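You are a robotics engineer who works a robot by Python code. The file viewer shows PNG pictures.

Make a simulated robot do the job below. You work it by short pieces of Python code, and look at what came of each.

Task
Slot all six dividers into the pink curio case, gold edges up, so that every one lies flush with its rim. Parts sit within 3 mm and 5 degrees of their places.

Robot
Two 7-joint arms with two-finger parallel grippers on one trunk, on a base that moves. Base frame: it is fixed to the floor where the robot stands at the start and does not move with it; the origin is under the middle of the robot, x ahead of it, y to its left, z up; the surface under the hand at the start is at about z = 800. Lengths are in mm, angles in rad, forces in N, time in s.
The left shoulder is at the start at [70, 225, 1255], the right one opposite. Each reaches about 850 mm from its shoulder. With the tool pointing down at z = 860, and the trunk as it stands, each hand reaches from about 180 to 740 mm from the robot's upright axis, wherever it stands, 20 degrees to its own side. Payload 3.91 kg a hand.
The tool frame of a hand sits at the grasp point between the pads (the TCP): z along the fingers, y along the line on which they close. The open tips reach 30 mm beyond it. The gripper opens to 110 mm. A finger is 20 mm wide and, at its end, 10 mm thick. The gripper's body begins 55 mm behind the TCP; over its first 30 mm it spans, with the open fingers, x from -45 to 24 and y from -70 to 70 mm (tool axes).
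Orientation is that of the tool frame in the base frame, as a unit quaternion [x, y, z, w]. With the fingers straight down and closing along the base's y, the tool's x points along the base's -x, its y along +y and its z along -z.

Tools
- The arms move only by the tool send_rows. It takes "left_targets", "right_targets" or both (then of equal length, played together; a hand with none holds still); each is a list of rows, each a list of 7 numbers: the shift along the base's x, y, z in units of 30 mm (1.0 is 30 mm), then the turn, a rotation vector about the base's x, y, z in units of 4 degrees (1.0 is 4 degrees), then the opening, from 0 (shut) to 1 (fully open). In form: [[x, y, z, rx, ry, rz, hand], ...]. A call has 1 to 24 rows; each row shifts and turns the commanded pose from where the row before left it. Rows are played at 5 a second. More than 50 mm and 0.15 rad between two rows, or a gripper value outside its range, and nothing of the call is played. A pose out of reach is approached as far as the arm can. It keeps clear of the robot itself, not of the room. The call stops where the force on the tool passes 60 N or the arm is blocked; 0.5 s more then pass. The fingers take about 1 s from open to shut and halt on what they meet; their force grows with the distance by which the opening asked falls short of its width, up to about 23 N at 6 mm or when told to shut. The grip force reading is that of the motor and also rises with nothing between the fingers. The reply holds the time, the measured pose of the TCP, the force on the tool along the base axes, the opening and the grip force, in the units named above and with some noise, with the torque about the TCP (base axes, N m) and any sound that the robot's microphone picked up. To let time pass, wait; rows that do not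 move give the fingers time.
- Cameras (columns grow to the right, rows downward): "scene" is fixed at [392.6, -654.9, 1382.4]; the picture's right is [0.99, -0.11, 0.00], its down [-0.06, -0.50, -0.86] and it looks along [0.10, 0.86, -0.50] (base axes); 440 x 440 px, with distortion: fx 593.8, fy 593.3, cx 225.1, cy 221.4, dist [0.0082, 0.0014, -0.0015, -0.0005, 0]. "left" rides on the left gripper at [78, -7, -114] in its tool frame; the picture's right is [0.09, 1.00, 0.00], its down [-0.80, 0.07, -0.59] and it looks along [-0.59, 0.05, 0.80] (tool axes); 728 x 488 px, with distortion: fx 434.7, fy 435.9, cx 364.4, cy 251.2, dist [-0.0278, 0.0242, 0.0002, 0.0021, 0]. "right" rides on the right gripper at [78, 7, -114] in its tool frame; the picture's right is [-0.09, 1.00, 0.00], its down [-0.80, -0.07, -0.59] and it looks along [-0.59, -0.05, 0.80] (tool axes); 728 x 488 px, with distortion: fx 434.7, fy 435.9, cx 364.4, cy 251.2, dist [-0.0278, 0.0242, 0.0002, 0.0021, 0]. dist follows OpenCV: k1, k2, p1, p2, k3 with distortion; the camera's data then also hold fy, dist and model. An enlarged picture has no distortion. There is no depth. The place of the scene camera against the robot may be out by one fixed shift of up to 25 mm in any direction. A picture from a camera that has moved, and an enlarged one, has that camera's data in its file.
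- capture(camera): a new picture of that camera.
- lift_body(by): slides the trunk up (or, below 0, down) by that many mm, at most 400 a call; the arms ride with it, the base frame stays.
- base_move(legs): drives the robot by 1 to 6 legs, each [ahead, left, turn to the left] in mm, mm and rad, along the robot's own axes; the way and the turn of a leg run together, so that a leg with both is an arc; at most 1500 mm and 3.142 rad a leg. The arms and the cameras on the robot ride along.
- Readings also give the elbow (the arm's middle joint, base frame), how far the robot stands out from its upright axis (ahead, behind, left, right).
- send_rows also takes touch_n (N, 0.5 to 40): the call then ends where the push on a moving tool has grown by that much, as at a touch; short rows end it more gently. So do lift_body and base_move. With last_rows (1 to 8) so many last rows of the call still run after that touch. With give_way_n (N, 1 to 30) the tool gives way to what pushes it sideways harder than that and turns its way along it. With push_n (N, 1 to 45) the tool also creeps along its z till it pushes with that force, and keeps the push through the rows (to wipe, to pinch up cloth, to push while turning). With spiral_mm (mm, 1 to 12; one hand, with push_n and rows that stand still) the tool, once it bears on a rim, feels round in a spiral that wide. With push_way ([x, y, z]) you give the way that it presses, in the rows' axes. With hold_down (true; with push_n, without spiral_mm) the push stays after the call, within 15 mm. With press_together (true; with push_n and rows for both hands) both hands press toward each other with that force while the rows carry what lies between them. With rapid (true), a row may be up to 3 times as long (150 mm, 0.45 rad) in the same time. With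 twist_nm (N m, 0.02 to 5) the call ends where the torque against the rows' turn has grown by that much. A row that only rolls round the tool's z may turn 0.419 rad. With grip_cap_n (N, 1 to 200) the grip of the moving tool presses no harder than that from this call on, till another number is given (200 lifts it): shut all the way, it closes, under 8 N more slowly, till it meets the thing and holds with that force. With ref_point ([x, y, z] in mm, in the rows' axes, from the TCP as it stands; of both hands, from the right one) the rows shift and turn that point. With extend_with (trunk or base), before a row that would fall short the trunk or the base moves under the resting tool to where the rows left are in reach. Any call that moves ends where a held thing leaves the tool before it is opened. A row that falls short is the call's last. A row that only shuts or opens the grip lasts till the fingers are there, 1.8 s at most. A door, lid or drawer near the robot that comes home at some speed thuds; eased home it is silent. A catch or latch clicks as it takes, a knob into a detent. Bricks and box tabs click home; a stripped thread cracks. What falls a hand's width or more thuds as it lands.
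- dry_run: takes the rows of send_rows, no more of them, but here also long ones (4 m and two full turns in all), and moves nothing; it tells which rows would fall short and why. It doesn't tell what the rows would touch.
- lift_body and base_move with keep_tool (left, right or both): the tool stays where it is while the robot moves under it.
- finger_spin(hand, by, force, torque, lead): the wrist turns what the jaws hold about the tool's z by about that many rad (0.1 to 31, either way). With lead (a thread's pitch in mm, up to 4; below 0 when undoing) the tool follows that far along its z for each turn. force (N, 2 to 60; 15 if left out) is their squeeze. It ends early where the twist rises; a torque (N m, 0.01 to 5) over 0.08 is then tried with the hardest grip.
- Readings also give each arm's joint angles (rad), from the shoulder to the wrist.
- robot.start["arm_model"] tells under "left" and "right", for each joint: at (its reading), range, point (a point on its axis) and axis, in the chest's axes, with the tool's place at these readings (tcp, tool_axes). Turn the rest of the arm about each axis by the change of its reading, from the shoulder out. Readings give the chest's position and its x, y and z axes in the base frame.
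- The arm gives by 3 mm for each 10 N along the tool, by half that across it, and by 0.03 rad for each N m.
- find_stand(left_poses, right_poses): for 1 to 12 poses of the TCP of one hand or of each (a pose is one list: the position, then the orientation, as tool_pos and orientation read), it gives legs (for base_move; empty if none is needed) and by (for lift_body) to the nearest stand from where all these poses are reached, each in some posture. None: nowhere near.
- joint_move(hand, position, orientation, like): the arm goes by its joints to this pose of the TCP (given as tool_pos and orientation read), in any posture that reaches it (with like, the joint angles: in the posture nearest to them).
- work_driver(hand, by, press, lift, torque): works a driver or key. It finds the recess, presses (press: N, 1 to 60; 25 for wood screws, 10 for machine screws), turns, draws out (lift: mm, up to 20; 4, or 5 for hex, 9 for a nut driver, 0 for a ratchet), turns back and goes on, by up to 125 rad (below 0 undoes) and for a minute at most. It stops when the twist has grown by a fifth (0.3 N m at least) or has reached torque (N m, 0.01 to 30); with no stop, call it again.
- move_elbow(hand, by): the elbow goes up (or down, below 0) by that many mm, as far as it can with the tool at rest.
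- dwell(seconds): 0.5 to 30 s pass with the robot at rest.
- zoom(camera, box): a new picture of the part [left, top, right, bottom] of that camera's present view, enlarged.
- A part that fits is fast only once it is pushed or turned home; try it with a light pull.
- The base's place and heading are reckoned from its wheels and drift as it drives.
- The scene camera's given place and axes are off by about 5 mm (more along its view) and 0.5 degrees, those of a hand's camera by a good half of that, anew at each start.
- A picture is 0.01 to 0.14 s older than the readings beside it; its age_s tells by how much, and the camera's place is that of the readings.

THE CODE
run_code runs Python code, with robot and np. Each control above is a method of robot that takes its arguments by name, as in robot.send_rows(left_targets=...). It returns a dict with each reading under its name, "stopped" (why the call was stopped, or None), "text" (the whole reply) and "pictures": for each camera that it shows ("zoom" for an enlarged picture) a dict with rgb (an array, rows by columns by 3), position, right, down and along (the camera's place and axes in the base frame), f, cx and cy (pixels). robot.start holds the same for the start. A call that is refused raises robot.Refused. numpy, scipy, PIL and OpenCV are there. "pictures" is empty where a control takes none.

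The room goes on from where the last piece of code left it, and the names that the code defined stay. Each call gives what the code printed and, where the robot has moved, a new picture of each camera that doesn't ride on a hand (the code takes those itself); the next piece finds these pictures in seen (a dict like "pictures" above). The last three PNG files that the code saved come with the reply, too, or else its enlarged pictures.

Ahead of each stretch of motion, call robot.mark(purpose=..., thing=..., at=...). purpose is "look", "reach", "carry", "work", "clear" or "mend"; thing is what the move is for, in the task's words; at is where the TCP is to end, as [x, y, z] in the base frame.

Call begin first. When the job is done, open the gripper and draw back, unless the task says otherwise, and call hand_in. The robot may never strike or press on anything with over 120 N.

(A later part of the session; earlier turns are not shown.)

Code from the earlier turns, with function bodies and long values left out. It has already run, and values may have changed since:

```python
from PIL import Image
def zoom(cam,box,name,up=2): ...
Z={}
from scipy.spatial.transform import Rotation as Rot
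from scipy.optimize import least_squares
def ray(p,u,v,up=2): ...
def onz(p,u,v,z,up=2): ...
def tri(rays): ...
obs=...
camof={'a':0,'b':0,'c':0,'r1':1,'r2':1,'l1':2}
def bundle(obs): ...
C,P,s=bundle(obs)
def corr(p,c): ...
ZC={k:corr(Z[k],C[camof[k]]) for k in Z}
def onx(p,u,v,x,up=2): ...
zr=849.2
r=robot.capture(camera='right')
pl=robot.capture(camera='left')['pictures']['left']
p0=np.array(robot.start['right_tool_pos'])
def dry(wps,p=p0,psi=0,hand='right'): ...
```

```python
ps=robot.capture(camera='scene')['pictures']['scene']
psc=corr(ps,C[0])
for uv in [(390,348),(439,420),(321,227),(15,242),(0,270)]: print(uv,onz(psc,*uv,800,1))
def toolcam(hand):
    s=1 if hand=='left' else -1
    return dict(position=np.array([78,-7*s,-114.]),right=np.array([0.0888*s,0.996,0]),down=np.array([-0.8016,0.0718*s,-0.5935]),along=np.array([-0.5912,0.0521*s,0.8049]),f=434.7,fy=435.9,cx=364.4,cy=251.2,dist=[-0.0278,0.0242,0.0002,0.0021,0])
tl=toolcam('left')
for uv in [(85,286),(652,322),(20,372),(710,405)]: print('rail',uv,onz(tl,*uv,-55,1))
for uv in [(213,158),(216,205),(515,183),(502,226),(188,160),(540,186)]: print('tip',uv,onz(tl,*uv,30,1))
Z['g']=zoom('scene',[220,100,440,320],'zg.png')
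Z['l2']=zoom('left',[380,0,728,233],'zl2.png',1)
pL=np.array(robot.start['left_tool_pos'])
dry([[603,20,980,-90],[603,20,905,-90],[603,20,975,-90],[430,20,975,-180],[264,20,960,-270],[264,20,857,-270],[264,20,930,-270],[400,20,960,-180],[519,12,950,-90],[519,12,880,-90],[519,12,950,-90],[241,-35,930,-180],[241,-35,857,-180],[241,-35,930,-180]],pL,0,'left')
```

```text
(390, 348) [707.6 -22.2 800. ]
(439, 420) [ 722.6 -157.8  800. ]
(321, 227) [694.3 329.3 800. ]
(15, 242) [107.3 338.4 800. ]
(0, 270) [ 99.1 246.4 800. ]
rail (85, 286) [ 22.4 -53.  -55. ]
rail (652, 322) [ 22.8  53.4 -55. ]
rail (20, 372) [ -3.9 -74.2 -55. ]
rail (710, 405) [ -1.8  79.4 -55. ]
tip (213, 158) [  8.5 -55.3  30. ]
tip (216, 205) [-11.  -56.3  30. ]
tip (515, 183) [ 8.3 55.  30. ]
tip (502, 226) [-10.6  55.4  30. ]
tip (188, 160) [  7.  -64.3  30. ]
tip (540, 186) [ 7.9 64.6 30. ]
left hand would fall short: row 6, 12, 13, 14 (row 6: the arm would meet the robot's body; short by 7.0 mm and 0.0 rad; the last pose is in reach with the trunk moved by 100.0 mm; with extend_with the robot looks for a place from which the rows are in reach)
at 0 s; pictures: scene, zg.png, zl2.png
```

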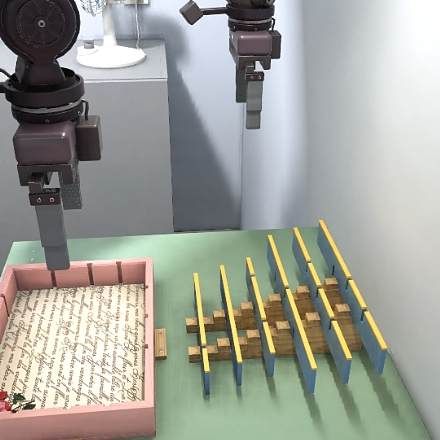

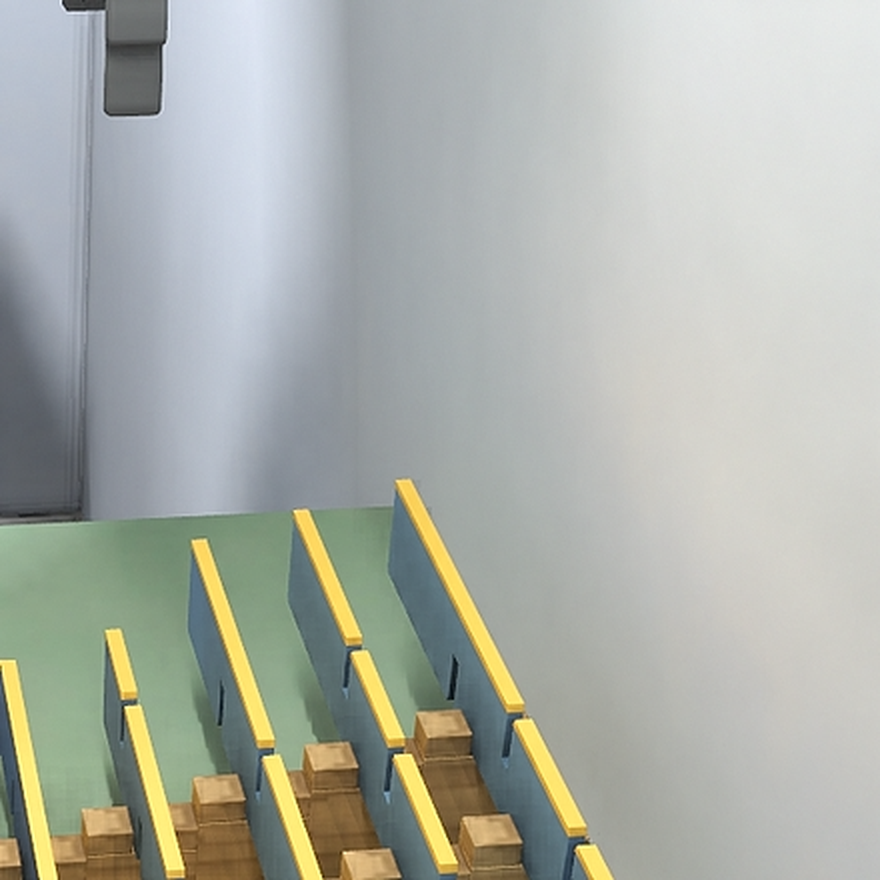

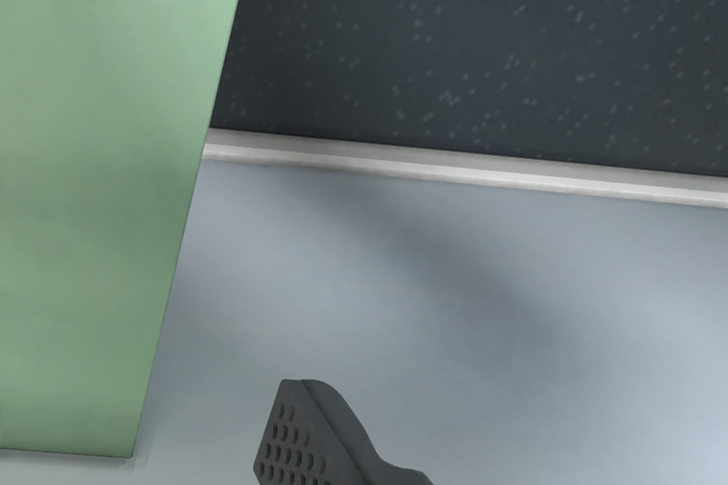

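```python
for uv in [(832,578),(878,657)]: print(onz(ZC['a'],*uv,800))
Z['g']=Z['g']; print(onz(corr(Z['g'],C[0]),428,507,800))
R0=Rot.from_quat([0,1,0,0])
def quat(psi): return list((Rot.from_euler('z',psi,degrees=True)*R0).as_quat())
W=[[603,20,905,-90],[264,20,857,-270],[519,12,880,-90],[241,-35,857,-180],[645,20,917,-90],[645,20,980,-90],[204,20,857,-270],[435,28,857,-270],[241,101,857,-180],[561,20,893,-90],[311,20,857,-90],[204,20,940,-270]]
poses=[list(w[:3])+quat(w[3]) for w in W]
print(robot.find_stand(left_poses=poses)['text'])
print(robot.find_stand(right_poses=poses)['text'])
AM=robot.start['arm_model']
def fk(hand,q,pts=False):
    m=AM[hand]; T=np.eye(4); out=[]
    for i in range(7):
        a=np.array(m['axis'][i]);a/=np.linalg.norm(a); p=np.array(m['point'][i])
        out.append((T@np.r_[p,1])[:3])
        R=Rot.from_rotvec(a*(q[i]-m['at'][i])).as_matrix()
        A=np.eye(4);A[:3,:3]=R;A[:3,3]=p-R@p; T=T@A
    E=np.eye(4);E[:3,:3]=np.array(m['tool_axes']).T;E[:3,3]=m['tcp']
    return (T@E,np.array(out)) if pts else T@E
for q4 in [0.035,0.3,0.6,1.0,1.57,2.0,2.51]:
    q=list(AM['left']['at']);q[3]=q4
    T,o=fk('left',q,True); print(q4,np.linalg.norm(o[5]-o[1]))
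```

```text
[700.1 -34.9 800. ]
[702.3 -74.8 800. ]
[706.1 328.9 800. ]
legs: [[75.0, 0.0, 0.0], [0.0, 0.0, -0.262]]
by: 100.0
legs: [[75.0, 75.0, 0.0], [0.0, 0.0, 0.262]]
by: 100.0
0.035 598.4436314150115
0.3 597.1566976952388
0.6 583.2759269600037
1.0 544.8494770799597
1.57 454.0345266173675
2.0 361.92274367872324
2.51 234.46529360251606
at 0 s; pictures: scene
```

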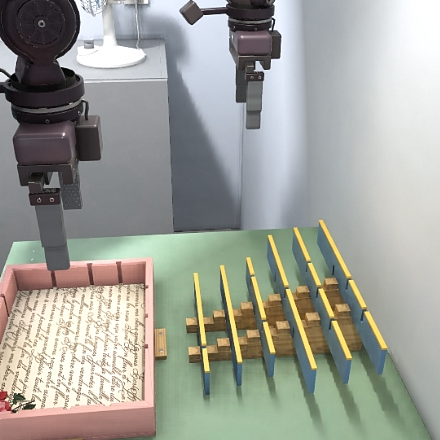

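```python
pr=robot.capture(camera='right')['pictures']['right']
for uv in [(130,2),(243,320)]: print('edge',onz(pr,*uv,800,1))
for uv in [(40,381),(2,400),(726,440),(700,425)]:
    print(uv,[onz(tl,*uv,z,1) for z in (-60,-65,-70,-75,-80)])
Z['h']=zoom('scene',[0,0,200,200],'zh.png')
Z['i']=zoom('scene',[170,0,310,140],'zi.png')
Z['j']=zoom('scene',[0,90,180,270],'zj.png')
```

```text
edge [ 240.8 -299.3  800. ]
edge [ 616.6 -299.6  800. ]
(40, 381) [array([  0.4, -65.6, -60. ]), array([  7.6, -60.1, -65. ]), array([ 14.8, -54.7, -70. ]), array([ 22. , -49.3, -75. ]), array([ 29.2, -43.9, -80. ])]
(2, 400) [array([ -6.8, -75.7, -60. ]), array([  1.1, -69.3, -65. ]), array([  8.9, -63. , -70. ]), array([ 16.8, -56.6, -75. ]), array([ 24.6, -50.2, -80. ])]
(726, 440) [array([ -7.3,  82.9, -60. ]), array([  0.6,  74.6, -65. ]), array([  8.5,  66.3, -70. ]), array([ 16.4,  57.9, -75. ]), array([ 24.3,  49.6, -80. ])]
(700, 425) [array([ -2.2,  74. , -60. ]), array([  5.2,  66.5, -65. ]), array([ 12.6,  59. , -70. ]), array([ 20. ,  51.5, -75. ]), array([ 27.5,  44. , -80. ])]
at 0 s; pictures: zh.png, zi.png, zj.png
```

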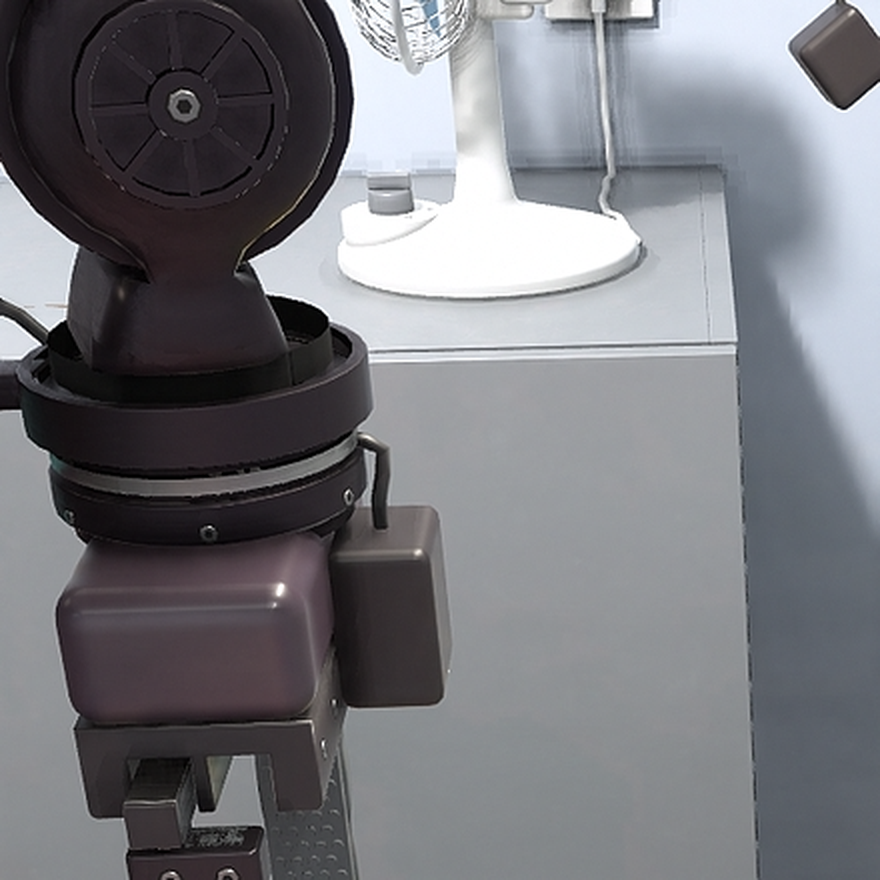

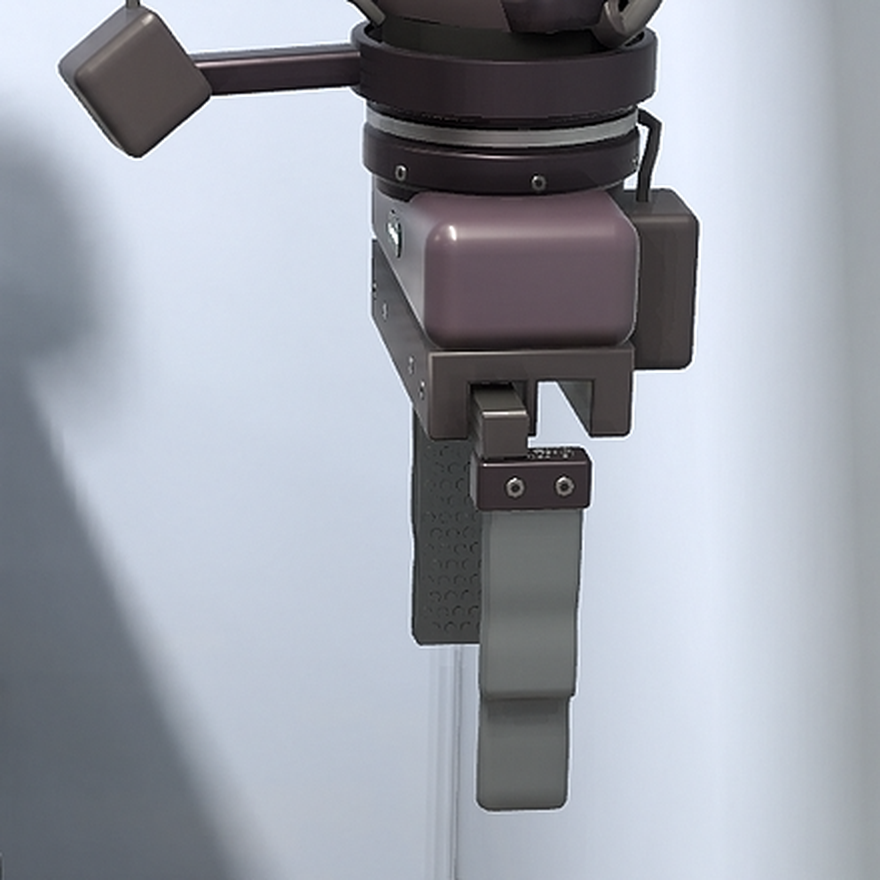

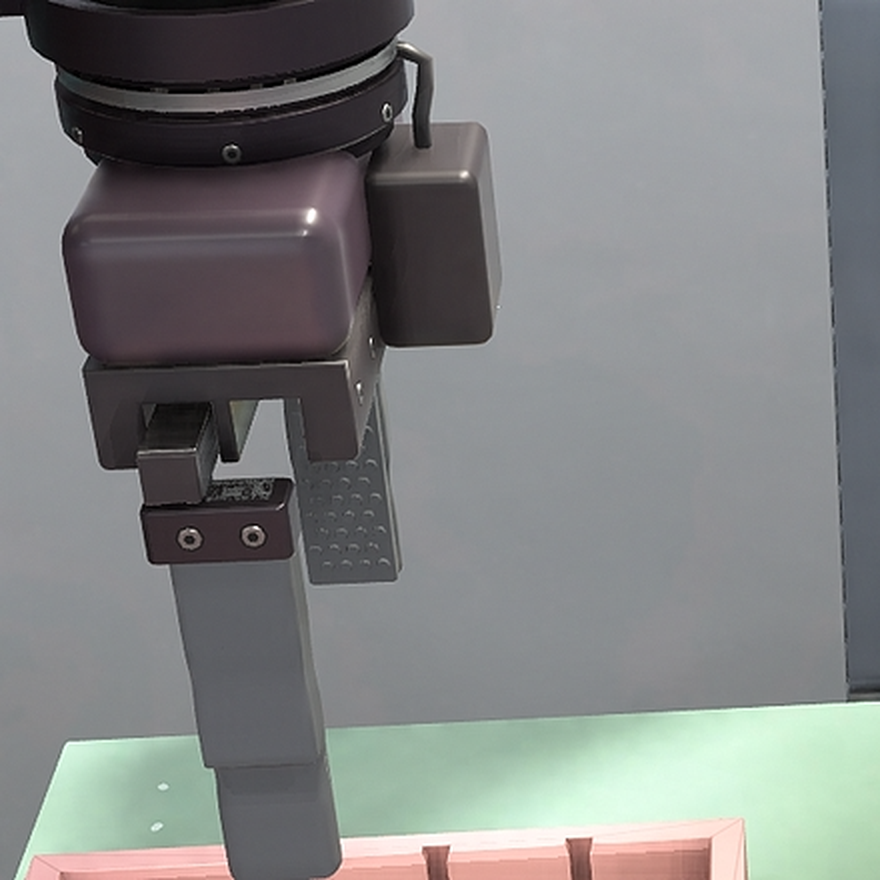

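```python
def test(wps,a=0,l=0,th=0,h=0,park=(200,-380,1050,0),show=True):
    Rb=Rot.from_euler('z',-th,degrees=True)
    p=pL.copy();psi=0;rows=[]
    for w in wps:
        t=Rb.apply(np.array(w[:3])-[a,l,h]); ps_=w[3]-th
        rows.append(list((t-p)/30)+[0,0,(ps_-psi)/4,0.25]); p=t;psi=ps_
    rr=[list((np.array(park[:3])-p0)/30)+[0,0,park[3]/4,1]]+[[0,0,0,0,0,0,1]]*(len(rows)-1)
    r=robot.dry_run(left_targets=rows,right_targets=rr)
    if show: print((a,l,th,h),r['text'])
    return r
for park in [(200,-380,1050,0),(250,-380,1100,0),(250,-300,1100,0),(200,-330,1000,-90),(200,-330,1000,-270)]:
    r=robot.dry_run(right_targets=[list((np.array(park[:3])-p0)/30)+[0,0,park[3]/4,1]]); print(park,r['text'])
```

```text
(200, -380, 1050, 0) right hand would fall short: row 1 (row 1: joint 4 at its end (1 is at the shoulder); short by 273.0 mm and 0.0 rad; the last pose is in reach with the trunk moved by -150.0 mm; with extend_with the robot looks for a place from which the rows are in reach)
(250, -380, 1100, 0) right hand would fall short: row 1 (row 1: joint 4, 5, 7 at its end (1 is at the shoulder); short by 245.0 mm and 0.0 rad; another posture of the arm reaches the last pose; with extend_with the robot looks for a place from which the rows are in reach)
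(250, -300, 1100, 0) right hand would fall short: row 1 (row 1: joint 4, 5, 7 at its end (1 is at the shoulder); short by 169.0 mm and 0.0 rad; the last pose is in reach with the trunk moved by -100.0 mm; with extend_with the robot looks for a place from which the rows are in reach)
(200, -330, 1000, -90) right hand would fall short: row 1 (row 1: joint 4, 5 at its end (1 is at the shoulder); short by 238.0 mm and 1.431 rad; the last pose is in reach with the trunk moved by 100.0 mm; with extend_with the robot looks for a place from which the rows are in reach)
(200, -330, 1000, -270) right hand would fall short: row 1 (row 1: joint 4, 5 at its end (1 is at the shoulder); short by 238.0 mm and 4.259 rad; the last pose is in reach with the trunk moved by 100.0 mm; with extend_with the robot looks for a place from which the rows are in reach)
at 0 s; pictures: scene
```

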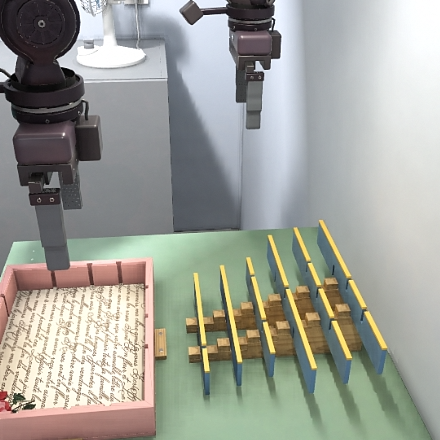

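```python
def rws(wps,p,psi=0,g=1):
    rows=[];p=np.array(p,float)
    for w in wps:
        rows.append(list((np.array(w[:3])-p)/30)+[0,0,(w[3]-psi)/4,g]); p=np.array(w[:3],float);psi=w[3]
    return rows
for path in [[(330,-200,1080,-10),(300,-350,1060,-40),(200,-450,1050,-70)],
             [(330,-200,1080,-10),(300,-350,1060,-40),(200,-450,1050,-90)],
             [(330,-200,1080,-30),(300,-350,1060,-120),(200,-450,1050,-270)],
             [(320,-200,1060,-10),(280,-330,1010,-40),(190,-400,980,-70)],
             [(320,-200,1060,-30),(280,-330,1010,-150),(190,-400,980,-290)],
             ]:
    print(path,robot.dry_run(right_targets=rws(path,p0))['text'])
```

```text
[(330, -200, 1080, -10), (300, -350, 1060, -40), (200, -450, 1050, -70)] right hand would fall short: row 1, 2, 3 (row 1: joint 2, 7 at its end (1 is at the shoulder); short by 12.0 mm and 0.017 rad; another posture of the arm reaches the last pose; with extend_with the robot looks for a place from which the rows are in reach)
[(330, -200, 1080, -10), (300, -350, 1060, -40), (200, -450, 1050, -90)] right hand would fall short: row 1, 2, 3 (row 1: joint 2, 7 at its end (1 is at the shoulder); short by 12.0 mm and 0.017 rad; another posture of the arm reaches the last pose; with extend_with the robot looks for a place from which the rows are in reach)
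[(330, -200, 1080, -30), (300, -350, 1060, -120), (200, -450, 1050, -270)] every row is in reach
[(320, -200, 1060, -10), (280, -330, 1010, -40), (190, -400, 980, -70)] right hand would fall short: row 2, 3 (row 2: joint 2, 4, 7 at its end (1 is at the shoulder); short by 122.0 mm and 0.419 rad; the last pose is in reach with the trunk moved by 50.0 mm; with extend_with the robot looks for a place from which the rows are in reach)
[(320, -200, 1060, -30), (280, -330, 1010, -150), (190, -400, 980, -290)] right hand would fall short: row 3 (row 3: joint 4, 5 at its end (1 is at the shoulder); short by 91.0 mm and 1.885 rad; the last pose is in reach with the trunk moved by 50.0 mm; with extend_with the robot looks for a place from which the rows are in reach)
at 0 s; pictures: scene
```

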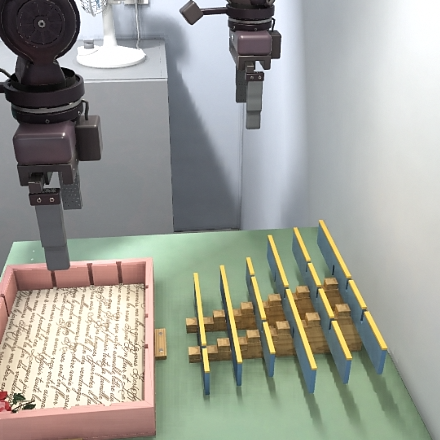

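```python
parkpath=[(330,-200,1080,-30),(300,-350,1060,-120),(200,-450,1050,-270)]
def test(wps,a=0,l=0,th=0,h=0):
    Rb=Rot.from_euler('z',-th,degrees=True)
    W=[tuple(Rb.apply(np.array(w[:3])-[a,l,h]))+(w[3]-th,) for w in wps]
    rows=[[0,0,0,0,0,0,0.25]]*3+rws(W,pL,0,0.25)
    rr=rws(parkpath,p0)+[[0,0,0,0,0,0,1]]*len(W)
    r=robot.dry_run(left_targets=rows,right_targets=rr)
    print((a,l,th,h),r['text'][:230])
A=[[645,20,980,-90],[645,20,917,-90],[645,20,965,-90],[430,20,975,-180],[204,20,930,-270],[204,20,857,-270],[204,20,910,-270],[435,28,930,-270],[435,28,857,-270],[435,28,930,-270],[241,101,920,-180],[241,101,857,-180],[241,101,920,-180]]
B=[[519,12,950,-90],[519,12,880,-90],[519,12,950,-90],[241,-35,920,-180],[241,-35,857,-180],[241,-35,920,-180],[561,20,950,-90],[561,20,893,-90],[561,20,950,-90],[311,20,930,-90],[311,20,857,-90]]
for c in [(0,0,0,0),(50,0,0,0),(50,0,0,40),(0,0,-15,0),(0,0,-15,50),(75,0,-15,100),(40,-100,0,40)]:
    test(A,*c);test(B,*c)
```

```text
(0, 0, 0, 0) every row is in reach
(0, 0, 0, 0) every row is in reach
(50, 0, 0, 0) left hand would fall short: row 8, 9, 10, 14, 16 (row 8: the arm would meet the robot's body; short by 51.0 mm and 0.332 rad; the last pose is in reach with the trunk moved by 50.0 mm; with extend_with the robot looks for a place 
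(50, 0, 0, 0) left hand would fall short: row 7, 9 (row 7: the arm would meet the robot's body; short by 15.0 mm and 0.087 rad; another posture of the arm reaches the last pose; with extend_with the robot looks for a place from which the rows a
(50, 0, 0, 40) left hand would fall short: row 8, 9, 10 (row 8: the arm would meet the robot's body; short by 43.0 mm and 0.297 rad; another posture of the arm reaches the last pose; with extend_with the robot looks for a place from which the ro
(50, 0, 0, 40) left hand would fall short: row 7 (row 7: the arm would meet the robot's body; short by 5.0 mm and 0.035 rad; another posture of the arm reaches the last pose; with extend_with the robot looks for a place from which the rows are i
(0, 0, -15, 0) left hand would fall short: row 14, 15, 16 (row 14: joint 4, 5 at its end (1 is at the shoulder); short by 36.0 mm and 0.279 rad; the last pose is in reach with the trunk moved by 50.0 mm; with extend_with the robot looks for a pl
(0, 0, -15, 0) every row is in reach
(0, 0, -15, 50) every row is in reach
(0, 0, -15, 50) every row is in reach
(75, 0, -15, 100) left hand would fall short: row 8, 9, 10, 11, 14 (row 8: the arm would meet the robot's body; short by 59.0 mm and 0.384 rad; another posture of the arm reaches the last pose; with extend_with the robot looks for a place from whic
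(75, 0, -15, 100) left hand would fall short: row 7 (row 7: the arm would meet the robot's body; short by 9.0 mm and 0.052 rad; another posture of the arm reaches the last pose; with extend_with the robot looks for a place from which the rows are i
(40, -100, 0, 40) left hand would fall short: row 8, 9, 10, 14, 16 (row 8: joint 4, 5 at its end (1 is at the shoulder); short by 30.0 mm and 0.192 rad; the last pose is in reach with the trunk moved by 50.0 mm; with extend_with the robot looks for
(40, -100, 0, 40) every row is in reach
at 0 s; pictures: scene
```

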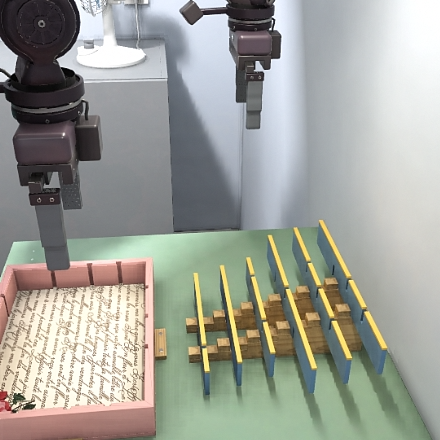

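```python
from scipy.interpolate import PchipInterpolator
def Rof(psi,tx=0,ty=0):
    return Rot.from_euler('y',ty,degrees=True)*Rot.from_euler('x',tx,degrees=True)*Rot.from_euler('z',psi,degrees=True)*R0
# state: x,y,z,psi,tx,ty,opening(mm)
cmd={'left':np.r_[pL,0,0,0,110.],'right':np.r_[p0,0,0,0,110.]}
last=robot.start
def plan(start,wps,n=None,vmax=42.,wmax=8.3,ease=True):
    K=np.array([start]+[list(w) for w in wps],float)
    seg=np.maximum(np.linalg.norm(np.diff(K[:,:3],axis=0),axis=1)/vmax,np.linalg.norm(np.diff(K[:,3:6],axis=0),axis=1)/wmax)
    seg=np.maximum(seg,0.3); s=np.r_[0,np.cumsum(seg)]
    f=PchipInterpolator(s,K,axis=0)
    ss=np.linspace(0,s[-1],600); Q=f(ss)
    c=np.r_[0,np.cumsum(np.maximum(np.maximum(np.linalg.norm(np.diff(Q[:,:3],axis=0),axis=1)/vmax,np.linalg.norm(np.diff(Q[:,3:6],axis=0),axis=1)/wmax),1e-6))]
    m=n or max(2,int(np.ceil(c[-1]+ (1.4 if ease else 0))))
    w=np.ones(m)
    if ease and m>=4: w[0]=w[-1]=0.45; 
    if ease and m>=8: w[1]=w[-2]=0.85
    t=np.r_[0,np.cumsum(w)]/w.sum()*c[-1]
    return f(np.interp(t,c,ss))
def torows(Q):
    rows=[]
    for a,b in zip(Q[:-1],Q[1:]):
        dr=(Rof(*b[3:6])*Rof(*a[3:6]).inv()).as_rotvec(degrees=True)/4
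        rows.append([float(v) for v in list((b[:3]-a[:3])/30)+list(dr)+[np.clip(b[6]/110,0,1)]])
    return rows
def pose(r,hand):
    R=Rot.from_quat(r[hand+'_orientation']); M=(R*R0.inv())
    psi,tx,ty=M.as_euler('zxy',degrees=True)
    psi+=360*np.round((cmd[hand][3]-psi)/360)
    return np.r_[r[hand+'_tool_pos'],psi,tx,ty,r[hand+'_opening']]
def rep(r,hand='left'):
    m=pose(r,hand)
    print(hand,'t',r['time_s'],'stop',r['stopped'],'| meas',np.round(m,2).tolist(),'| cmd',np.round(cmd[hand],2).tolist(),'| F',r[hand+'_wrist_force'],'M',r[hand+'_moment'],'grip',r[hand+'_grasp_force'])
def run(Ql=None,Qr=None,check=True,**kw):
    global last
    a={}
    if Ql is not None: a['left_targets']=torows(Ql)
    if Qr is not None: a['right_targets']=torows(Qr)
    if check:
        t=robot.dry_run(**a)['text']
        if 'every row is in reach' not in t: print('DRY:',t); raise RuntimeError('dry')
    r=robot.send_rows(**a,**kw); last=r
    for h,Q in (('left',Ql),('right',Qr)):
        if Q is not None:
            cmd[h]=Q[-1].copy(); rep(r,h)
    return r
QR=plan(cmd['right'],[(332,-200,1080,-40,0,0,110),(305,-320,1070,-135,0,0,110),(195,-390,1075,-280,30,0,110)],wmax=8.2)
print(len(QR)-1); print(QR[::2])
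print(robot.dry_run(right_targets=torows(QR[::2]))['text'])
```

```text
37
[[ 287.8 -106.7 1101.9    0.     0.     0.   110. ]
 [ 303.8 -133.9 1094.8  -10.4    0.     0.   110. ]
 [ 324.7 -172.7 1085.   -26.3    0.     0.   110. ]
 [ 332.  -203.8 1079.6  -42.2    0.     0.   110. ]
 [ 330.5 -229.8 1076.7  -58.2    0.     0.   110. ]
 [ 327.2 -253.6 1074.3  -74.1    0.     0.   110. ]
 [ 322.4 -275.  1072.4  -90.1    0.     0.   110. ]
 [ 316.6 -293.7 1071.  -106.     0.     0.   110. ]
 [ 310.3 -309.5 1070.2 -121.9    0.     0.   110. ]
 [ 303.8 -322.1 1070.  -137.9    0.     0.   110. ]
 [ 296.4 -333.4 1070.  -153.8    0.7    0.   110. ]
 [ 287.7 -344.5 1070.1 -169.7    2.2    0.   110. ]
 [ 277.8 -354.9 1070.2 -185.4    4.5    0.   110. ]
 [ 266.7 -364.4 1070.5 -201.1    7.5    0.   110. ]
 [ 254.6 -372.7 1070.9 -216.6   11.     0.   110. ]
 [ 241.6 -379.7 1071.5 -232.1   15.1    0.   110. ]
 [ 227.6 -385.  1072.3 -247.4   19.5    0.   110. ]
 [ 212.9 -388.5 1073.4 -262.6   24.3    0.   110. ]
 [ 198.6 -389.9 1074.7 -276.6   28.9    0.   110. ]]
every row is in reach
at 0 s; pictures: scene
```

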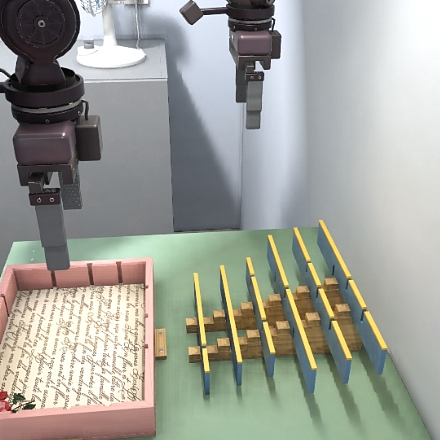

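```python
for wps in [[(335,-190,1085,-45,15,0,110),(300,-270,1080,-85,45,0,110),(200,-300,1070,-100,72,0,110)],
            [(335,-190,1085,-45,15,0,110),(300,-290,1060,-85,45,0,110),(200,-320,1030,-100,72,0,110)],
            [(335,-190,1060,-45,10,0,110),(300,-290,1020,-85,40,0,110),(200,-320,1000,-100,75,0,110)],
            [(335,-190,1085,-45,15,0,110),(300,-290,1100,-85,45,0,110),(200,-320,1100,-100,70,0,110)],
            ]:
    Q=plan(cmd['right'],wps); print(len(Q)-1,robot.dry_run(right_targets=torows(Q))['text'])
```

```text
17 right hand would fall short: row 15, 16, 17 (row 15: joint 1, 5 at its end (1 is at the shoulder); short by 9.0 mm and 0.035 rad; another posture of the arm reaches the last pose; with extend_with the robot looks for a place from which the rows are in reach)
17 right hand would fall short: row 15, 16, 17 (row 15: joint 1, 5 at its end (1 is at the shoulder); short by 21.0 mm and 0.087 rad; another posture of the arm reaches the last pose; with extend_with the robot looks for a place from which the rows are in reach)
18 right hand would fall short: row 16, 17, 18 (row 16: joint 1, 5, 7 at its end (1 is at the shoulder); short by 7.0 mm and 0.035 rad; another posture of the arm reaches the last pose; with extend_with the robot looks for a place from which the rows are in reach)
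17 right hand would fall short: row 14, 15, 16, 17 (row 14: joint 1, 5 at its end (1 is at the shoulder); short by 24.0 mm and 0.14 rad; another posture of the arm reaches the last pose; with extend_with the robot looks for a place from which the rows are in reach)
at 0 s; pictures: scene
```

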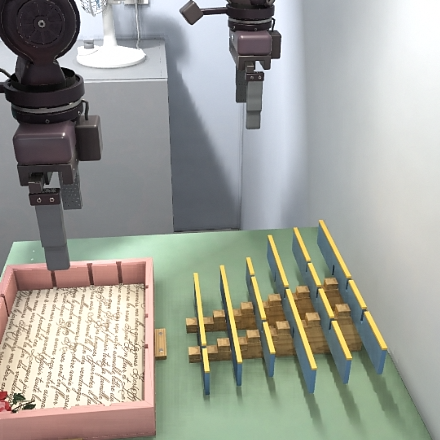

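```python
import itertools
for x,y,z,psi,tx in itertools.product([190,220],[-290,-330],[1070],[-100,-120],[55,62,68]):
    wps=[(335,-190,1085,-45,12,0,110),(300,y+10,1078,-90,38,0,110),(x,y,z,psi,tx,0,110)]
    Q=plan(cmd['right'],wps); print((x,y,z,psi,tx),len(Q)-1,robot.dry_run(right_targets=torows(Q))['text'][:150])
```

```text
(190, -290, 1070, -100, 55) 17 right hand would fall short: row 15, 16, 17 (row 15: joint 1, 5 at its end (1 is at the shoulder); short by 31.0 mm and 0.087 rad; another posture of 
(190, -290, 1070, -100, 62) 17 right hand would fall short: row 15, 16, 17 (row 15: joint 1, 5 at its end (1 is at the shoulder); short by 25.0 mm and 0.087 rad; another posture of 
(190, -290, 1070, -100, 68) 18 right hand would fall short: row 16, 17, 18 (row 16: joint 1, 5 at its end (1 is at the shoulder); short by 31.0 mm and 0.14 rad; another posture of t
(190, -290, 1070, -120, 55) 18 right hand would fall short: row 15, 16, 17, 18 (row 15: joint 1, 5 at its end (1 is at the shoulder); short by 11.0 mm and 0.052 rad; another posture
(190, -290, 1070, -120, 62) 18 right hand would fall short: row 15, 16, 17, 18 (row 15: joint 1, 5 at its end (1 is at the shoulder); short by 9.0 mm and 0.052 rad; another posture 
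(190, -290, 1070, -120, 68) 19 right hand would fall short: row 16, 17, 18, 19 (row 16: joint 1, 5 at its end (1 is at the shoulder); short by 13.0 mm and 0.07 rad; another posture 
(190, -330, 1070, -100, 55) 17 right hand would fall short: row 11 (row 11: joint 5 at its end (1 is at the shoulder); short by 22.0 mm and 0.122 rad; another posture of the arm rea
(190, -330, 1070, -100, 62) 17 right hand would fall short: row 10 (row 10: joint 5 at its end (1 is at the shoulder); short by 5.0 mm and 0.035 rad; another posture of the arm reac
(190, -330, 1070, -100, 68) 18 right hand would fall short: row 11 (row 11: joint 5 at its end (1 is at the shoulder); short by 22.0 mm and 0.122 rad; another posture of the arm rea
(190, -330, 1070, -120, 55) 18 right hand would fall short: row 10 (row 10: joint 5 at its end (1 is at the shoulder); short by 12.0 mm and 0.07 rad; another posture of the arm reac
(190, -330, 1070, -120, 62) 18 right hand would fall short: row 10 (row 10: joint 5 at its end (1 is at the shoulder); short by 17.0 mm and 0.087 rad; another posture of the arm rea
(190, -330, 1070, -120, 68) 19 right hand would fall short: row 10 (row 10: joint 5 at its end (1 is at the shoulder); short by 11.0 mm and 0.052 rad; another posture of the arm rea
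(220, -290, 1070, -100, 55) 16 right hand would fall short: row 15, 16 (row 15: joint 1, 5 at its end (1 is at the shoulder); short by 33.0 mm and 0.122 rad; another posture of the 
(220, -290, 1070, -100, 62) 17 right hand would fall short: row 16, 17 (row 16: joint 1, 5 at its end (1 is at the shoulder); short by 27.0 mm and 0.122 rad; another posture of the 
(220, -290, 1070, -100, 68) 18 right hand would fall short: row 16, 17, 18 (row 16: joint 1, 5 at its end (1 is at the shoulder); short by 7.0 mm and 0.035 rad; another posture of t
(220, -290, 1070, -120, 55) 18 right hand would fall short: row 16, 17, 18 (row 16: joint 1, 5 at its end (1 is at the shoulder); short by 20.0 mm and 0.122 rad; another posture of 
(220, -290, 1070, -120, 62) 18 right hand would fall short: row 16, 17, 18 (row 16: joint 1, 5 at its end (1 is at the shoulder); short by 14.0 mm and 0.087 rad; another posture of 
(220, -290, 1070, -120, 68) 19 right hand would fall short: row 17, 18, 19 (row 17: joint 1, 5 at its end (1 is at the shoulder); short by 11.0 mm and 0.07 rad; another posture of t
(220, -330, 1070, -100, 55) 16 right hand would fall short: row 10 (row 10: joint 5 at its end (1 is at the shoulder); short by 8.0 mm and 0.035 rad; another posture of the arm reac
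(220, -330, 1070, -100, 62) 17 right hand would fall short: row 10 (row 10: joint 5 at its end (1 is at the shoulder); short by 5.0 mm and 0.035 rad; another posture of the arm reac
(220, -330, 1070, -100, 68) 18 right hand would fall short: row 11 (row 11: joint 5 at its end (1 is at the shoulder); short by 22.0 mm and 0.122 rad; another posture of the arm rea
(220, -330, 1070, -120, 55) 18 right hand would fall short: row 10 (row 10: joint 5 at its end (1 is at the shoulder); short by 13.0 mm and 0.07 rad; another posture of the arm reac
(220, -330, 1070, -120, 62) 18 right hand would fall short: row 10 (row 10: joint 5 at its end (1 is at the shoulder); short by 17.0 mm and 0.087 rad; another posture of the arm rea
(220, -330, 1070, -120, 68) 19 right hand would fall short: row 10 (row 10: joint 5 at its end (1 is at the shoulder); short by 12.0 mm and 0.07 rad; another posture of the arm reac
at 0 s; pictures: scene
```

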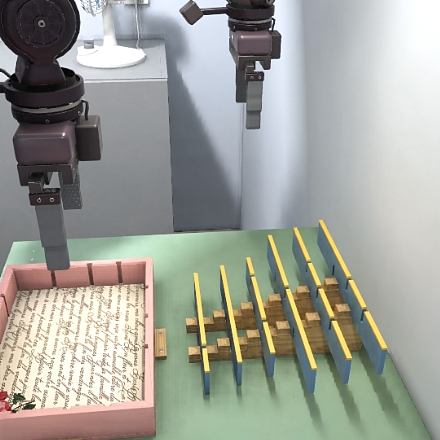

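```python
chest=np.array(robot.start['chest position'])
def ik(hand,s,q0,w=3.):
    Rt=Rof(*s[3:6]); lo,hi=np.array(AM[hand]['range']).T
    def f(q):
        T=fk(hand,q); return np.r_[T[:3,3]+chest-s[:3],300*(Rot.from_matrix(T[:3,:3])*Rt.inv()).as_rotvec(),w*(q-q0)]
    r=least_squares(f,np.clip(q0,lo+1e-4,hi-1e-4),bounds=(lo,hi)); return r.x,np.linalg.norm(r.fun[:6])
good=[]
for mid in [(300,-280,1078,-90,38),(310,-270,1080,-80,25),(330,-290,1080,-80,38),(290,-290,1080,-80,50),(320,-300,1100,-90,50)]:
  for end in [(190,-335,1080,-100,68),(200,-335,1100,-100,65)]:
    wps=[(340,-190,1088,-45,12,0,110),mid+(0,110),end+(0,110)]
    Q=plan(cmd['right'],wps); t=robot.dry_run(right_targets=torows(Q))['text']; print(mid,end,len(Q)-1,t[:120])
    if 'every' in t: good.append(Q)
if good:
    q=np.array(robot.start['right_joint angles'])
    for s_ in good[0][1:]:
        q,e=ik('right',s_,q); T,o=fk('right',q,True); print(q.round(2).tolist(),round(e,1),o[3]+chest,o[5]+chest)
```

```text
(300, -280, 1078, -90, 38) (190, -335, 1080, -100, 68) 18 right hand would fall short: row 15, 16, 17, 18 (row 15: joint 1, 5 at its end (1 is at the shoulder); short by 31.0 mm 
(300, -280, 1078, -90, 38) (200, -335, 1100, -100, 65) 17 right hand would fall short: row 14, 15, 16, 17 (row 14: joint 1, 5 at its end (1 is at the shoulder); short by 20.0 mm 
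(310, -270, 1080, -80, 25) (190, -335, 1080, -100, 68) 18 right hand would fall short: row 11 (row 11: the arm can't take that pose from this posture; short by 9.0 mm and 0.052 r
(310, -270, 1080, -80, 25) (200, -335, 1100, -100, 65) 18 right hand would fall short: row 11 (row 11: joint 5 at its end (1 is at the shoulder); short by 8.0 mm and 0.052 rad; a
(330, -290, 1080, -80, 38) (190, -335, 1080, -100, 68) 17 right hand would fall short: row 14, 15, 16, 17 (row 14: joint 1, 5 at its end (1 is at the shoulder); short by 22.0 mm 
(330, -290, 1080, -80, 38) (200, -335, 1100, -100, 65) 17 right hand would fall short: row 14, 15, 16, 17 (row 14: joint 1, 5 at its end (1 is at the shoulder); short by 21.0 mm 
(290, -290, 1080, -80, 50) (190, -335, 1080, -100, 68) 17 right hand would fall short: row 14, 15, 16, 17 (row 14: joint 1, 5 at its end (1 is at the shoulder); short by 9.0 mm a
(290, -290, 1080, -80, 50) (200, -335, 1100, -100, 65) 17 right hand would fall short: row 14, 15, 16, 17 (row 14: joint 1, 5 at its end (1 is at the shoulder); short by 6.0 mm a
(320, -300, 1100, -90, 50) (190, -335, 1080, -100, 68) 18 right hand would fall short: row 15, 16, 17, 18 (row 15: joint 1, 5 at its end (1 is at the shoulder); short by 21.0 mm 
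(320, -300, 1100, -90, 50) (200, -335, 1100, -100, 65) 18 right hand would fall short: row 15, 16, 17, 18 (row 15: joint 1, 5 at its end (1 is at the shoulder); short by 16.0 mm
at 0 s; pictures: scene
```

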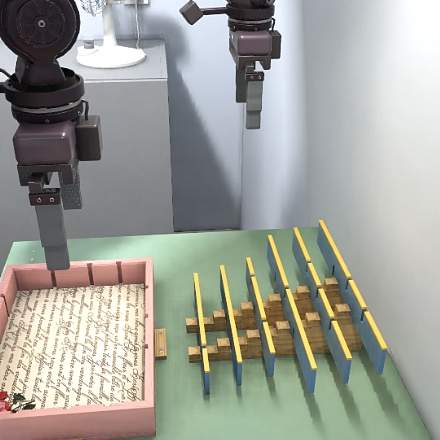

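```python
qR=np.array(robot.start['right_joint angles'])
q=qR.copy()
for s_ in QR[1::3]:
    q,e=ik('right',s_,q); T,o=fk('right',q,True); print(s_[:5],q.round(2).tolist(),round(e,1),o[3]+chest,o[5]+chest)
rng=np.random.default_rng(0); lo,hi=np.array(AM['right']['range']).T
for end in [(195,-320,1080,-100,68,0,110),(195,-390,1075,-280,30,0,110)]:
    sols=[]
    for i in range(40):
        q,e=ik('right',np.array(end),rng.uniform(lo,hi),0.5)
        q,e=ik('right',np.array(end),q,0.1)
        if e<0.5: sols.append(q)
    sols.sort(key=lambda q:np.abs(q-qR).sum())
    print(end)
    for q in sols[:10]:
        T,o=fk('right',q,True); print(q.round(2).tolist(),'elbow',o[3]+chest,'margin',np.minimum(q-lo,hi-q).min().round(2))
```

```text
[ 293.3 -116.2 1099.4   -3.6    0. ] [-0.53, 2.54, 1.03, 2.48, -0.98, 0.6, -2.83] 0.0 [ 208.5 -382.5 1471.2] [ 293.3 -116.2 1289.4]
[ 324.7 -172.7 1085.   -26.3    0. ] [-0.53, 2.38, 0.85, 2.44, -1.08, 0.52, -2.71] 0.0 [ 196.3 -420.8 1446. ] [ 324.7 -172.7 1275. ]
[ 331.5 -217.  1078.1  -50.2    0. ] [-0.49, 2.24, 0.74, 2.43, -1.18, 0.47, -2.49] 0.0 [ 175.6 -452.4 1421.9] [ 331.5 -217.  1268.1]
[ 327.2 -253.6 1074.3  -74.1    0. ] [-0.43, 2.1, 0.65, 2.43, -1.3, 0.43, -2.22] 0.0 [ 151.3 -479.1 1394.8] [ 327.2 -253.6 1264.3]
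[ 319.6 -284.7 1071.7  -98.     0. ] [-0.35, 1.95, 0.58, 2.43, -1.42, 0.38, -1.94] 0.0 [ 127.8 -500.5 1362.3] [ 319.6 -284.6 1261.7]
[ 310.3 -309.5 1070.2 -121.9    0. ] [-0.12, 1.89, 0.34, 2.44, -1.47, 0.37, -1.63] 0.1 [ 101.2 -508.8 1350.9] [ 310.3 -309.4 1260.2]
[ 300.3 -327.8 1070.  -145.9    0.2] [0.16, 1.88, 0.06, 2.44, -1.47, 0.37, -1.29] 0.1 [  75.8 -510.7 1349.8] [ 300.4 -328.4 1260. ]
[ 287.7 -344.5 1070.1 -169.7    2.2] [0.44, 1.97, -0.27, 2.45, -1.38, 0.41, -0.97] 0.1 [  40.5 -504.3 1363.4] [ 287.8 -351.6 1259.9]
[ 272.4 -359.7 1070.3 -193.3    5.9] [0.63, 2.09, -0.51, 2.45, -1.29, 0.47, -0.67] 0.0 [   2.7 -491.6 1377. ] [ 272.4 -379.2 1259.3]
[ 254.6 -372.7 1070.9 -216.6   11. ] [0.76, 2.19, -0.71, 2.43, -1.22, 0.56, -0.39] 0.0 [ -30.8 -477.9 1382.7] [ 254.7 -409.  1257.4]
[ 234.7 -382.5 1071.9 -239.7   17.2] [0.85, 2.27, -0.87, 2.4, -1.19, 0.65, -0.13] 0.0 [ -57.9 -465.1 1382.9] [ 234.8 -438.8 1253.3]
[ 212.9 -388.5 1073.4 -262.6   24.3] [0.92, 2.33, -1.0, 2.36, -1.19, 0.76, 0.13] 0.0 [ -78.5 -454.1 1380.6] [ 213.  -466.5 1246.6]
[ 195. -390. 1075. -280.   30.] [0.96, 2.37, -1.09, 2.33, -1.21, 0.84, 0.33] 0.0 [ -90.4 -447.  1378.5] [ 195.1 -485.  1239.6]
(195, -320, 1080, -100, 68, 0, 110)
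[1.04, 2.24, -1.44, 2.24, -1.02, 1.25, -2.84] elbow [ -74.1 -473.8 1342.9] margin 0.16
[1.18, 2.21, -1.5, 2.23, -1.17, 1.22, -2.89] elbow [ -80.6 -477.6 1317.3] margin 0.11
[0.28, 2.42, -1.3, 2.28, 0.1, 1.34, -2.36] elbow [  17.3 -439.2 1459.4] margin 0.15
[0.06, 2.45, -1.29, 2.28, 0.47, 1.32, -2.2] elbow [  62.7 -431.9 1473.3] margin 0.12
[0.03, 2.45, -1.28, 2.27, 0.52, 1.32, -2.18] elbow [  70.  -431.  1474.3] margin 0.11
[1.53, 2.19, -1.66, 2.19, -1.47, 1.13, -2.97] elbow [ -87.6 -481.  1258.9] margin 0.0
[2.97, 0.67, 1.87, 2.26, 0.84, 1.28, -2.05] elbow [ 114.8 -425.9 1474.6] margin 0.0
[2.97, 0.67, 1.87, 2.26, 0.84, 1.28, -2.05] elbow [ 114.8 -425.9 1474.6] margin 0.0
[2.8, 0.65, 1.89, 2.24, 1.07, 1.24, -1.96] elbow [ 151.6 -421.3 1468.1] margin 0.16
[2.74, 0.64, 1.89, 2.23, 1.15, 1.23, -1.93] elbow [ 166.  -419.2 1464.1] margin 0.23
(195, -390, 1075, -280, 30, 0, 110)
[0.59, 2.57, -1.04, 2.36, -0.75, 0.94, 0.44] elbow [ -55.3 -403.5 1461.6] margin 0.0
[0.59, 2.57, -1.04, 2.36, -0.75, 0.94, 0.44] elbow [ -55.3 -403.5 1461.6] margin 0.0
[0.59, 2.57, -1.04, 2.36, -0.75, 0.94, 0.44] elbow [ -55.3 -403.5 1461.6] margin 0.0
[0.59, 2.57, -1.04, 2.36, -0.75, 0.94, 0.44] elbow [ -55.3 -403.5 1461.6] margin 0.0
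[0.59, 2.57, -1.04, 2.36, -0.75, 0.94, 0.44] elbow [ -55.3 -403.5 1461.6] margin 0.0
[0.59, 2.57, -1.04, 2.36, -0.75, 0.94, 0.44] elbow [ -55.3 -403.5 1461.6] margin 0.0
[0.59, 2.57, -1.04, 2.36, -0.75, 0.94, 0.44] elbow [ -55.3 -403.5 1461.6] margin 0.0
[0.59, 2.57, -1.04, 2.36, -0.75, 0.94, 0.44] elbow [ -55.3 -403.5 1461.6] margin 0.0
[1.23, 2.27, -1.18, 2.3, -1.47, 0.77, 0.28] elbow [ -96.  -466.6 1321.3] margin 0.0
[1.23, 2.27, -1.18, 2.3, -1.47, 0.77, 0.28] elbow [ -96.  -466.6 1321.3] margin 0.0
at 0 s; pictures: none, as the robot has not moved
```

```python
def camat(hand,s,t=None):
    t=t or toolcam(hand); R=Rof(*s[3:6]); q=dict(t)
    q['position']=s[:3]+R.apply(t['position'])
    for k in ['right','down','along']: q[k]=R.apply(t[k])
    return q
def proj(p,X):
    X=np.atleast_2d(X)-p['position']; z=X@p['along']; x=X@p['right']/z; y=X@p['down']/z
    if p.get('dist') is not None:
        k1,k2,p1,p2,k3=p['dist']; r2=x*x+y*y; g=1+k1*r2+k2*r2*r2
        x,y=x*g+2*p1*x*y+p2*(r2+2*x*x), y*g+p1*(r2+2*y*y)+2*p2*x*y
    return np.c_[p['f']*x+p['cx'],p.get('fy',p['f'])*y+p['cy']]
corn=np.array([[131,-142,849],[366,-142,849],[366,183,849],[131,183,849],[249,20,849]])
for end in [(195,-320,1080,-100,68,0,110),(195,-310,1040,-95,68,0,110),(195,-310,1040,-95,64,0,110)]:
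    print(proj(camat('right',np.array(end,float)),corn).round().tolist())
endR=np.array((195,-310,1040,-95,66,0,110),float)
qe,e=ik('right',endR,np.array([0.28,2.42,-1.3,2.28,0.1,1.34,-2.36]),0.5); print(qe.round(2).tolist(),e)
for t in np.linspace(0,1,9):
    T,o=fk('right',qR+(qe-qR)*t,True); print(T[:3,3]+chest,'elbow',o[3]+chest,'wrist',o[5]+chest)
```

```text
[[341.0, 225.0], [585.0, 169.0], [495.0, -13.0], [325.0, 38.0], [429.0, 90.0]]
[[317.0, 207.0], [585.0, 165.0], [498.0, -27.0], [316.0, 10.0], [422.0, 71.0]]
[[314.0, 188.0], [584.0, 144.0], [499.0, -63.0], [309.0, -22.0], [420.0, 45.0]]
[0.17, 2.32, -1.27, 2.28, 0.09, 1.21, -2.52] 0.00035742340389933785
[ 286.  -107.3 1103.3] elbow [ 208.  -376.6 1475.6] wrist [ 284.8 -107.2 1293.3]
[ 286.1 -139.9 1084.5] elbow [ 189.9 -387.1 1478.7] wrist [ 314.7 -146.4 1272.2]
[ 283.6 -170.4 1071.4] elbow [ 170.8 -398.2 1479.7] wrist [ 335.4 -195.  1252.5]
[ 278.7 -198.8 1062.5] elbow [ 150.7 -409.7 1478.7] wrist [ 344.5 -249.9 1233.2]
[ 271.1 -225.6 1056.4] elbow [ 129.7 -421.  1475.5] wrist [ 340.4 -307.3 1213.3]
[ 259.9 -250.8 1051.9] elbow [ 108.2 -431.8 1470.3] wrist [ 322.4 -363.1 1191.9]
[ 244.  -274.1 1048.1] elbow [  86.5 -441.7 1463.1] wrist [ 291.  -413.4 1168.5]
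[ 222.5 -294.4 1044.1] elbow [  65.  -450.5 1454.1] wrist [ 247.8 -454.4 1143.4]
[ 195. -310. 1040.] elbow [  44.2 -458.  1443.6] wrist [ 195.  -483.6 1117.3]
at 0 s; pictures: none, as the robot has not moved
```

```python
Rp=Rot.from_euler('z',-6,degrees=True)*Rof(-93,73,0)
e_=(Rp*R0.inv()).as_euler('zxy',degrees=True); endR=np.r_[195,-310,1065,e_,110]; print(endR)
print(proj(camat('right',endR),corn).round().tolist())
qe,e=ik('right',endR,np.array([0.28,2.42,-1.3,2.28,0.1,1.34,-2.36]),0.5); print(qe.round(2).tolist(),e)
uv=proj(camat('right',endR),corn)
assert uv[:,1].min()>0 and e<0.5
robot.mark(purpose='clear',thing='right hand away from over the pink curio case',at=list(endR[:3]))
r=robot.joint_move(hand='right',position=list(endR[:3]),orientation=list(Rp.as_quat()),like=list(qe)); last=r
cmd['right']=endR.copy(); print(r['text'])
p=robot.capture(camera='right')['pictures']['right']; Image.fromarray(p['rgb']).save('r.png')
```

```text
[ 195.  -310.  1065.  -112.8   72.   -18.9  110. ]
[[303.0, 255.0], [548.0, 206.0], [454.0, 38.0], [290.0, 72.0], [394.0, 125.0]]
[0.34, 2.33, -1.44, 2.28, 0.19, 1.3, -2.43] 0.00026441052065247363
time_s: 5.2
left_tool_pos: [526.4, 229.7, 1105.0]
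left_orientation: [0.0, 1.0, 0.0, -0.001]
left_wrist_force: [0.8, -0.1, -0.2]
left_moment: [0.0, 0.01, -0.01]
left_opening: 110.0
left_grasp_force: 0.1
left_joint angles: [2.152, 0.656, -2.061, 1.566, -1.463, 0.45, 2.391]
left_elbow: [279.4, 391.8, 1384.1]
right_tool_pos: [194.3, -309.7, 1065.3]
right_orientation: [0.61, 0.522, 0.431, -0.412]
right_wrist_force: [-0.2, -0.4, -0.1]
right_moment: [0.01, 0.01, 0.0]
right_opening: 110.0
right_grasp_force: 0.0
right_joint angles: [0.318, 2.34, -1.438, 2.286, 0.223, 1.302, -2.421]
right_elbow: [11.2, -452.6, 1440.3]
trunk travel left (down, up): [-750.0, 190.0]
robot x, y, heading: [-3.5, -0.7, -0.003]
stands out: [579.0, 265.0, 473.0, 541.0]
chest position: [2.9, -1.2, 1254.2]
chest axes: [[1.0, 0.0, -0.0028], [0.0, 1.0, 0.0008], [0.0028, -0.0008, 1.0]]
at 5 s; pictures: scene, r.png
```

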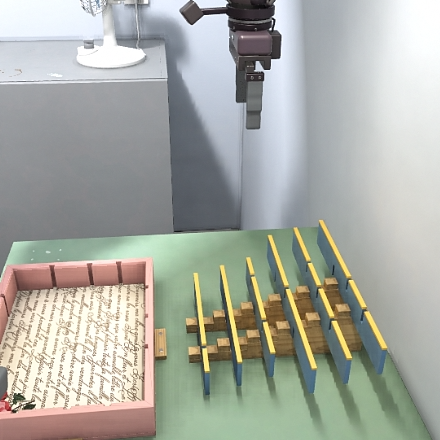

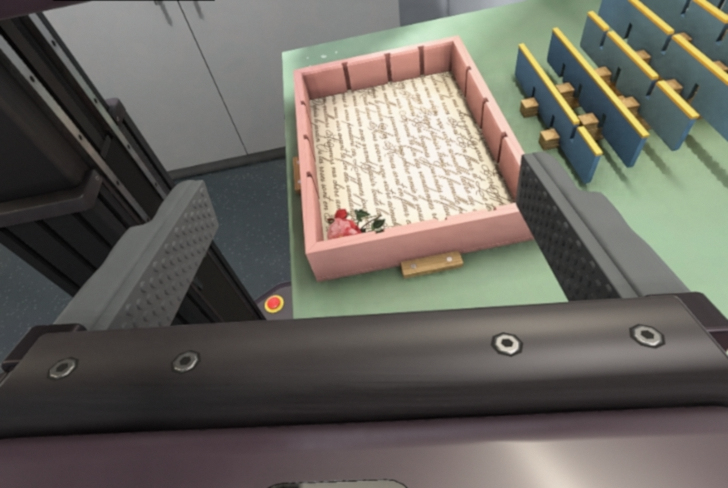

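```python
robot.mark(purpose='reach',thing='long divider with three top notches',at=[603,20,905])
Q=plan(cmd['left'],[(570,100,1060,-55,0,0,55),(603,20,985,-90,0,0,30)])
print(len(Q)-1); r=run(Q); print(r['text'])
S={}
def snap(name,hand='left',box=None,save=True,up=1):
    if box is None: p=robot.capture(camera=hand)['pictures'][hand]
    else: p=robot.zoom(camera=hand,box=box)['pictures']['zoom']
    p=dict(p); p['cam']=hand
    if hand!='scene': p['tcp']=np.array(last[hand+'_tool_pos']); p['quat']=np.array(last[hand+'_orientation'])
    S[name]=p
    if save:
        im=Image.fromarray(p['rgb'])
        if up!=1: im=im.resize((im.width*up,im.height*up),Image.LANCZOS)
        im.save(name+'.png')
    return p
p=snap('p5pre',up=2); print({k:np.round(v,4).tolist() for k,v in p.items() if k in('position','right','down','along')})
p=snap('s5pre','scene',[220,30,440,250],up=2)
```

```text
13
left t 9.5 stop None | meas [600.3, 19.8, 984.6, -90.16, -0.08, 0.24, 30.3] | cmd [603.0, 20.0, 985.0, -90.0, 0.0, 0.0, 30.0] | F [0.6, 1.1, -0.1] M [-0.03, 0.01, -0.01] grip 0.0
time_s: 9.5
left_tool_pos: [600.3, 19.8, 984.6]
left_orientation: [0.708, 0.706, -0.002, -0.001]
left_wrist_force: [0.6, 1.1, -0.1]
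left_moment: [-0.03, 0.01, -0.01]
left_opening: 30.3
left_grasp_force: 0.0
left_joint angles: [1.862, -0.079, -2.272, 0.97, -1.103, 0.641, 1.098]
left_elbow: [360.0, 184.1, 1326.8]
right_tool_pos: [194.7, -309.3, 1065.3]
right_orientation: [0.61, 0.522, 0.431, -0.412]
right_wrist_force: [0.6, 0.5, 0.5]
right_moment: [0.03, 0.0, 0.0]
right_opening: 110.0
right_grasp_force: 0.0
right_joint angles: [0.318, 2.342, -1.436, 2.292, 0.223, 1.299, -2.421]
right_elbow: [11.4, -455.9, 1441.0]
left joints allow a turn about the tool's z of: [4.363, -2.094]
trunk travel left (down, up): [-750.0, 190.0]
robot x, y, heading: [-3.5, -0.7, -0.003]
stands out: [657.0, 265.0, 285.0, 541.0]
chest position: [4.4, -3.4, 1254.5]
chest axes: [[1.0, 0.0, -0.0032], [0.0, 1.0, 0.002], [0.0032, -0.002, 1.0]]
{'position': [593.3, 98.5, 1097.4], 'right': [0.9963, 0.0858, -0.0041], 'down': [0.0715, -0.801, 0.5943], 'along': [0.0476, -0.5925, -0.8042]}
at 10 s; pictures: scene, p5pre.png, s5pre.png
```

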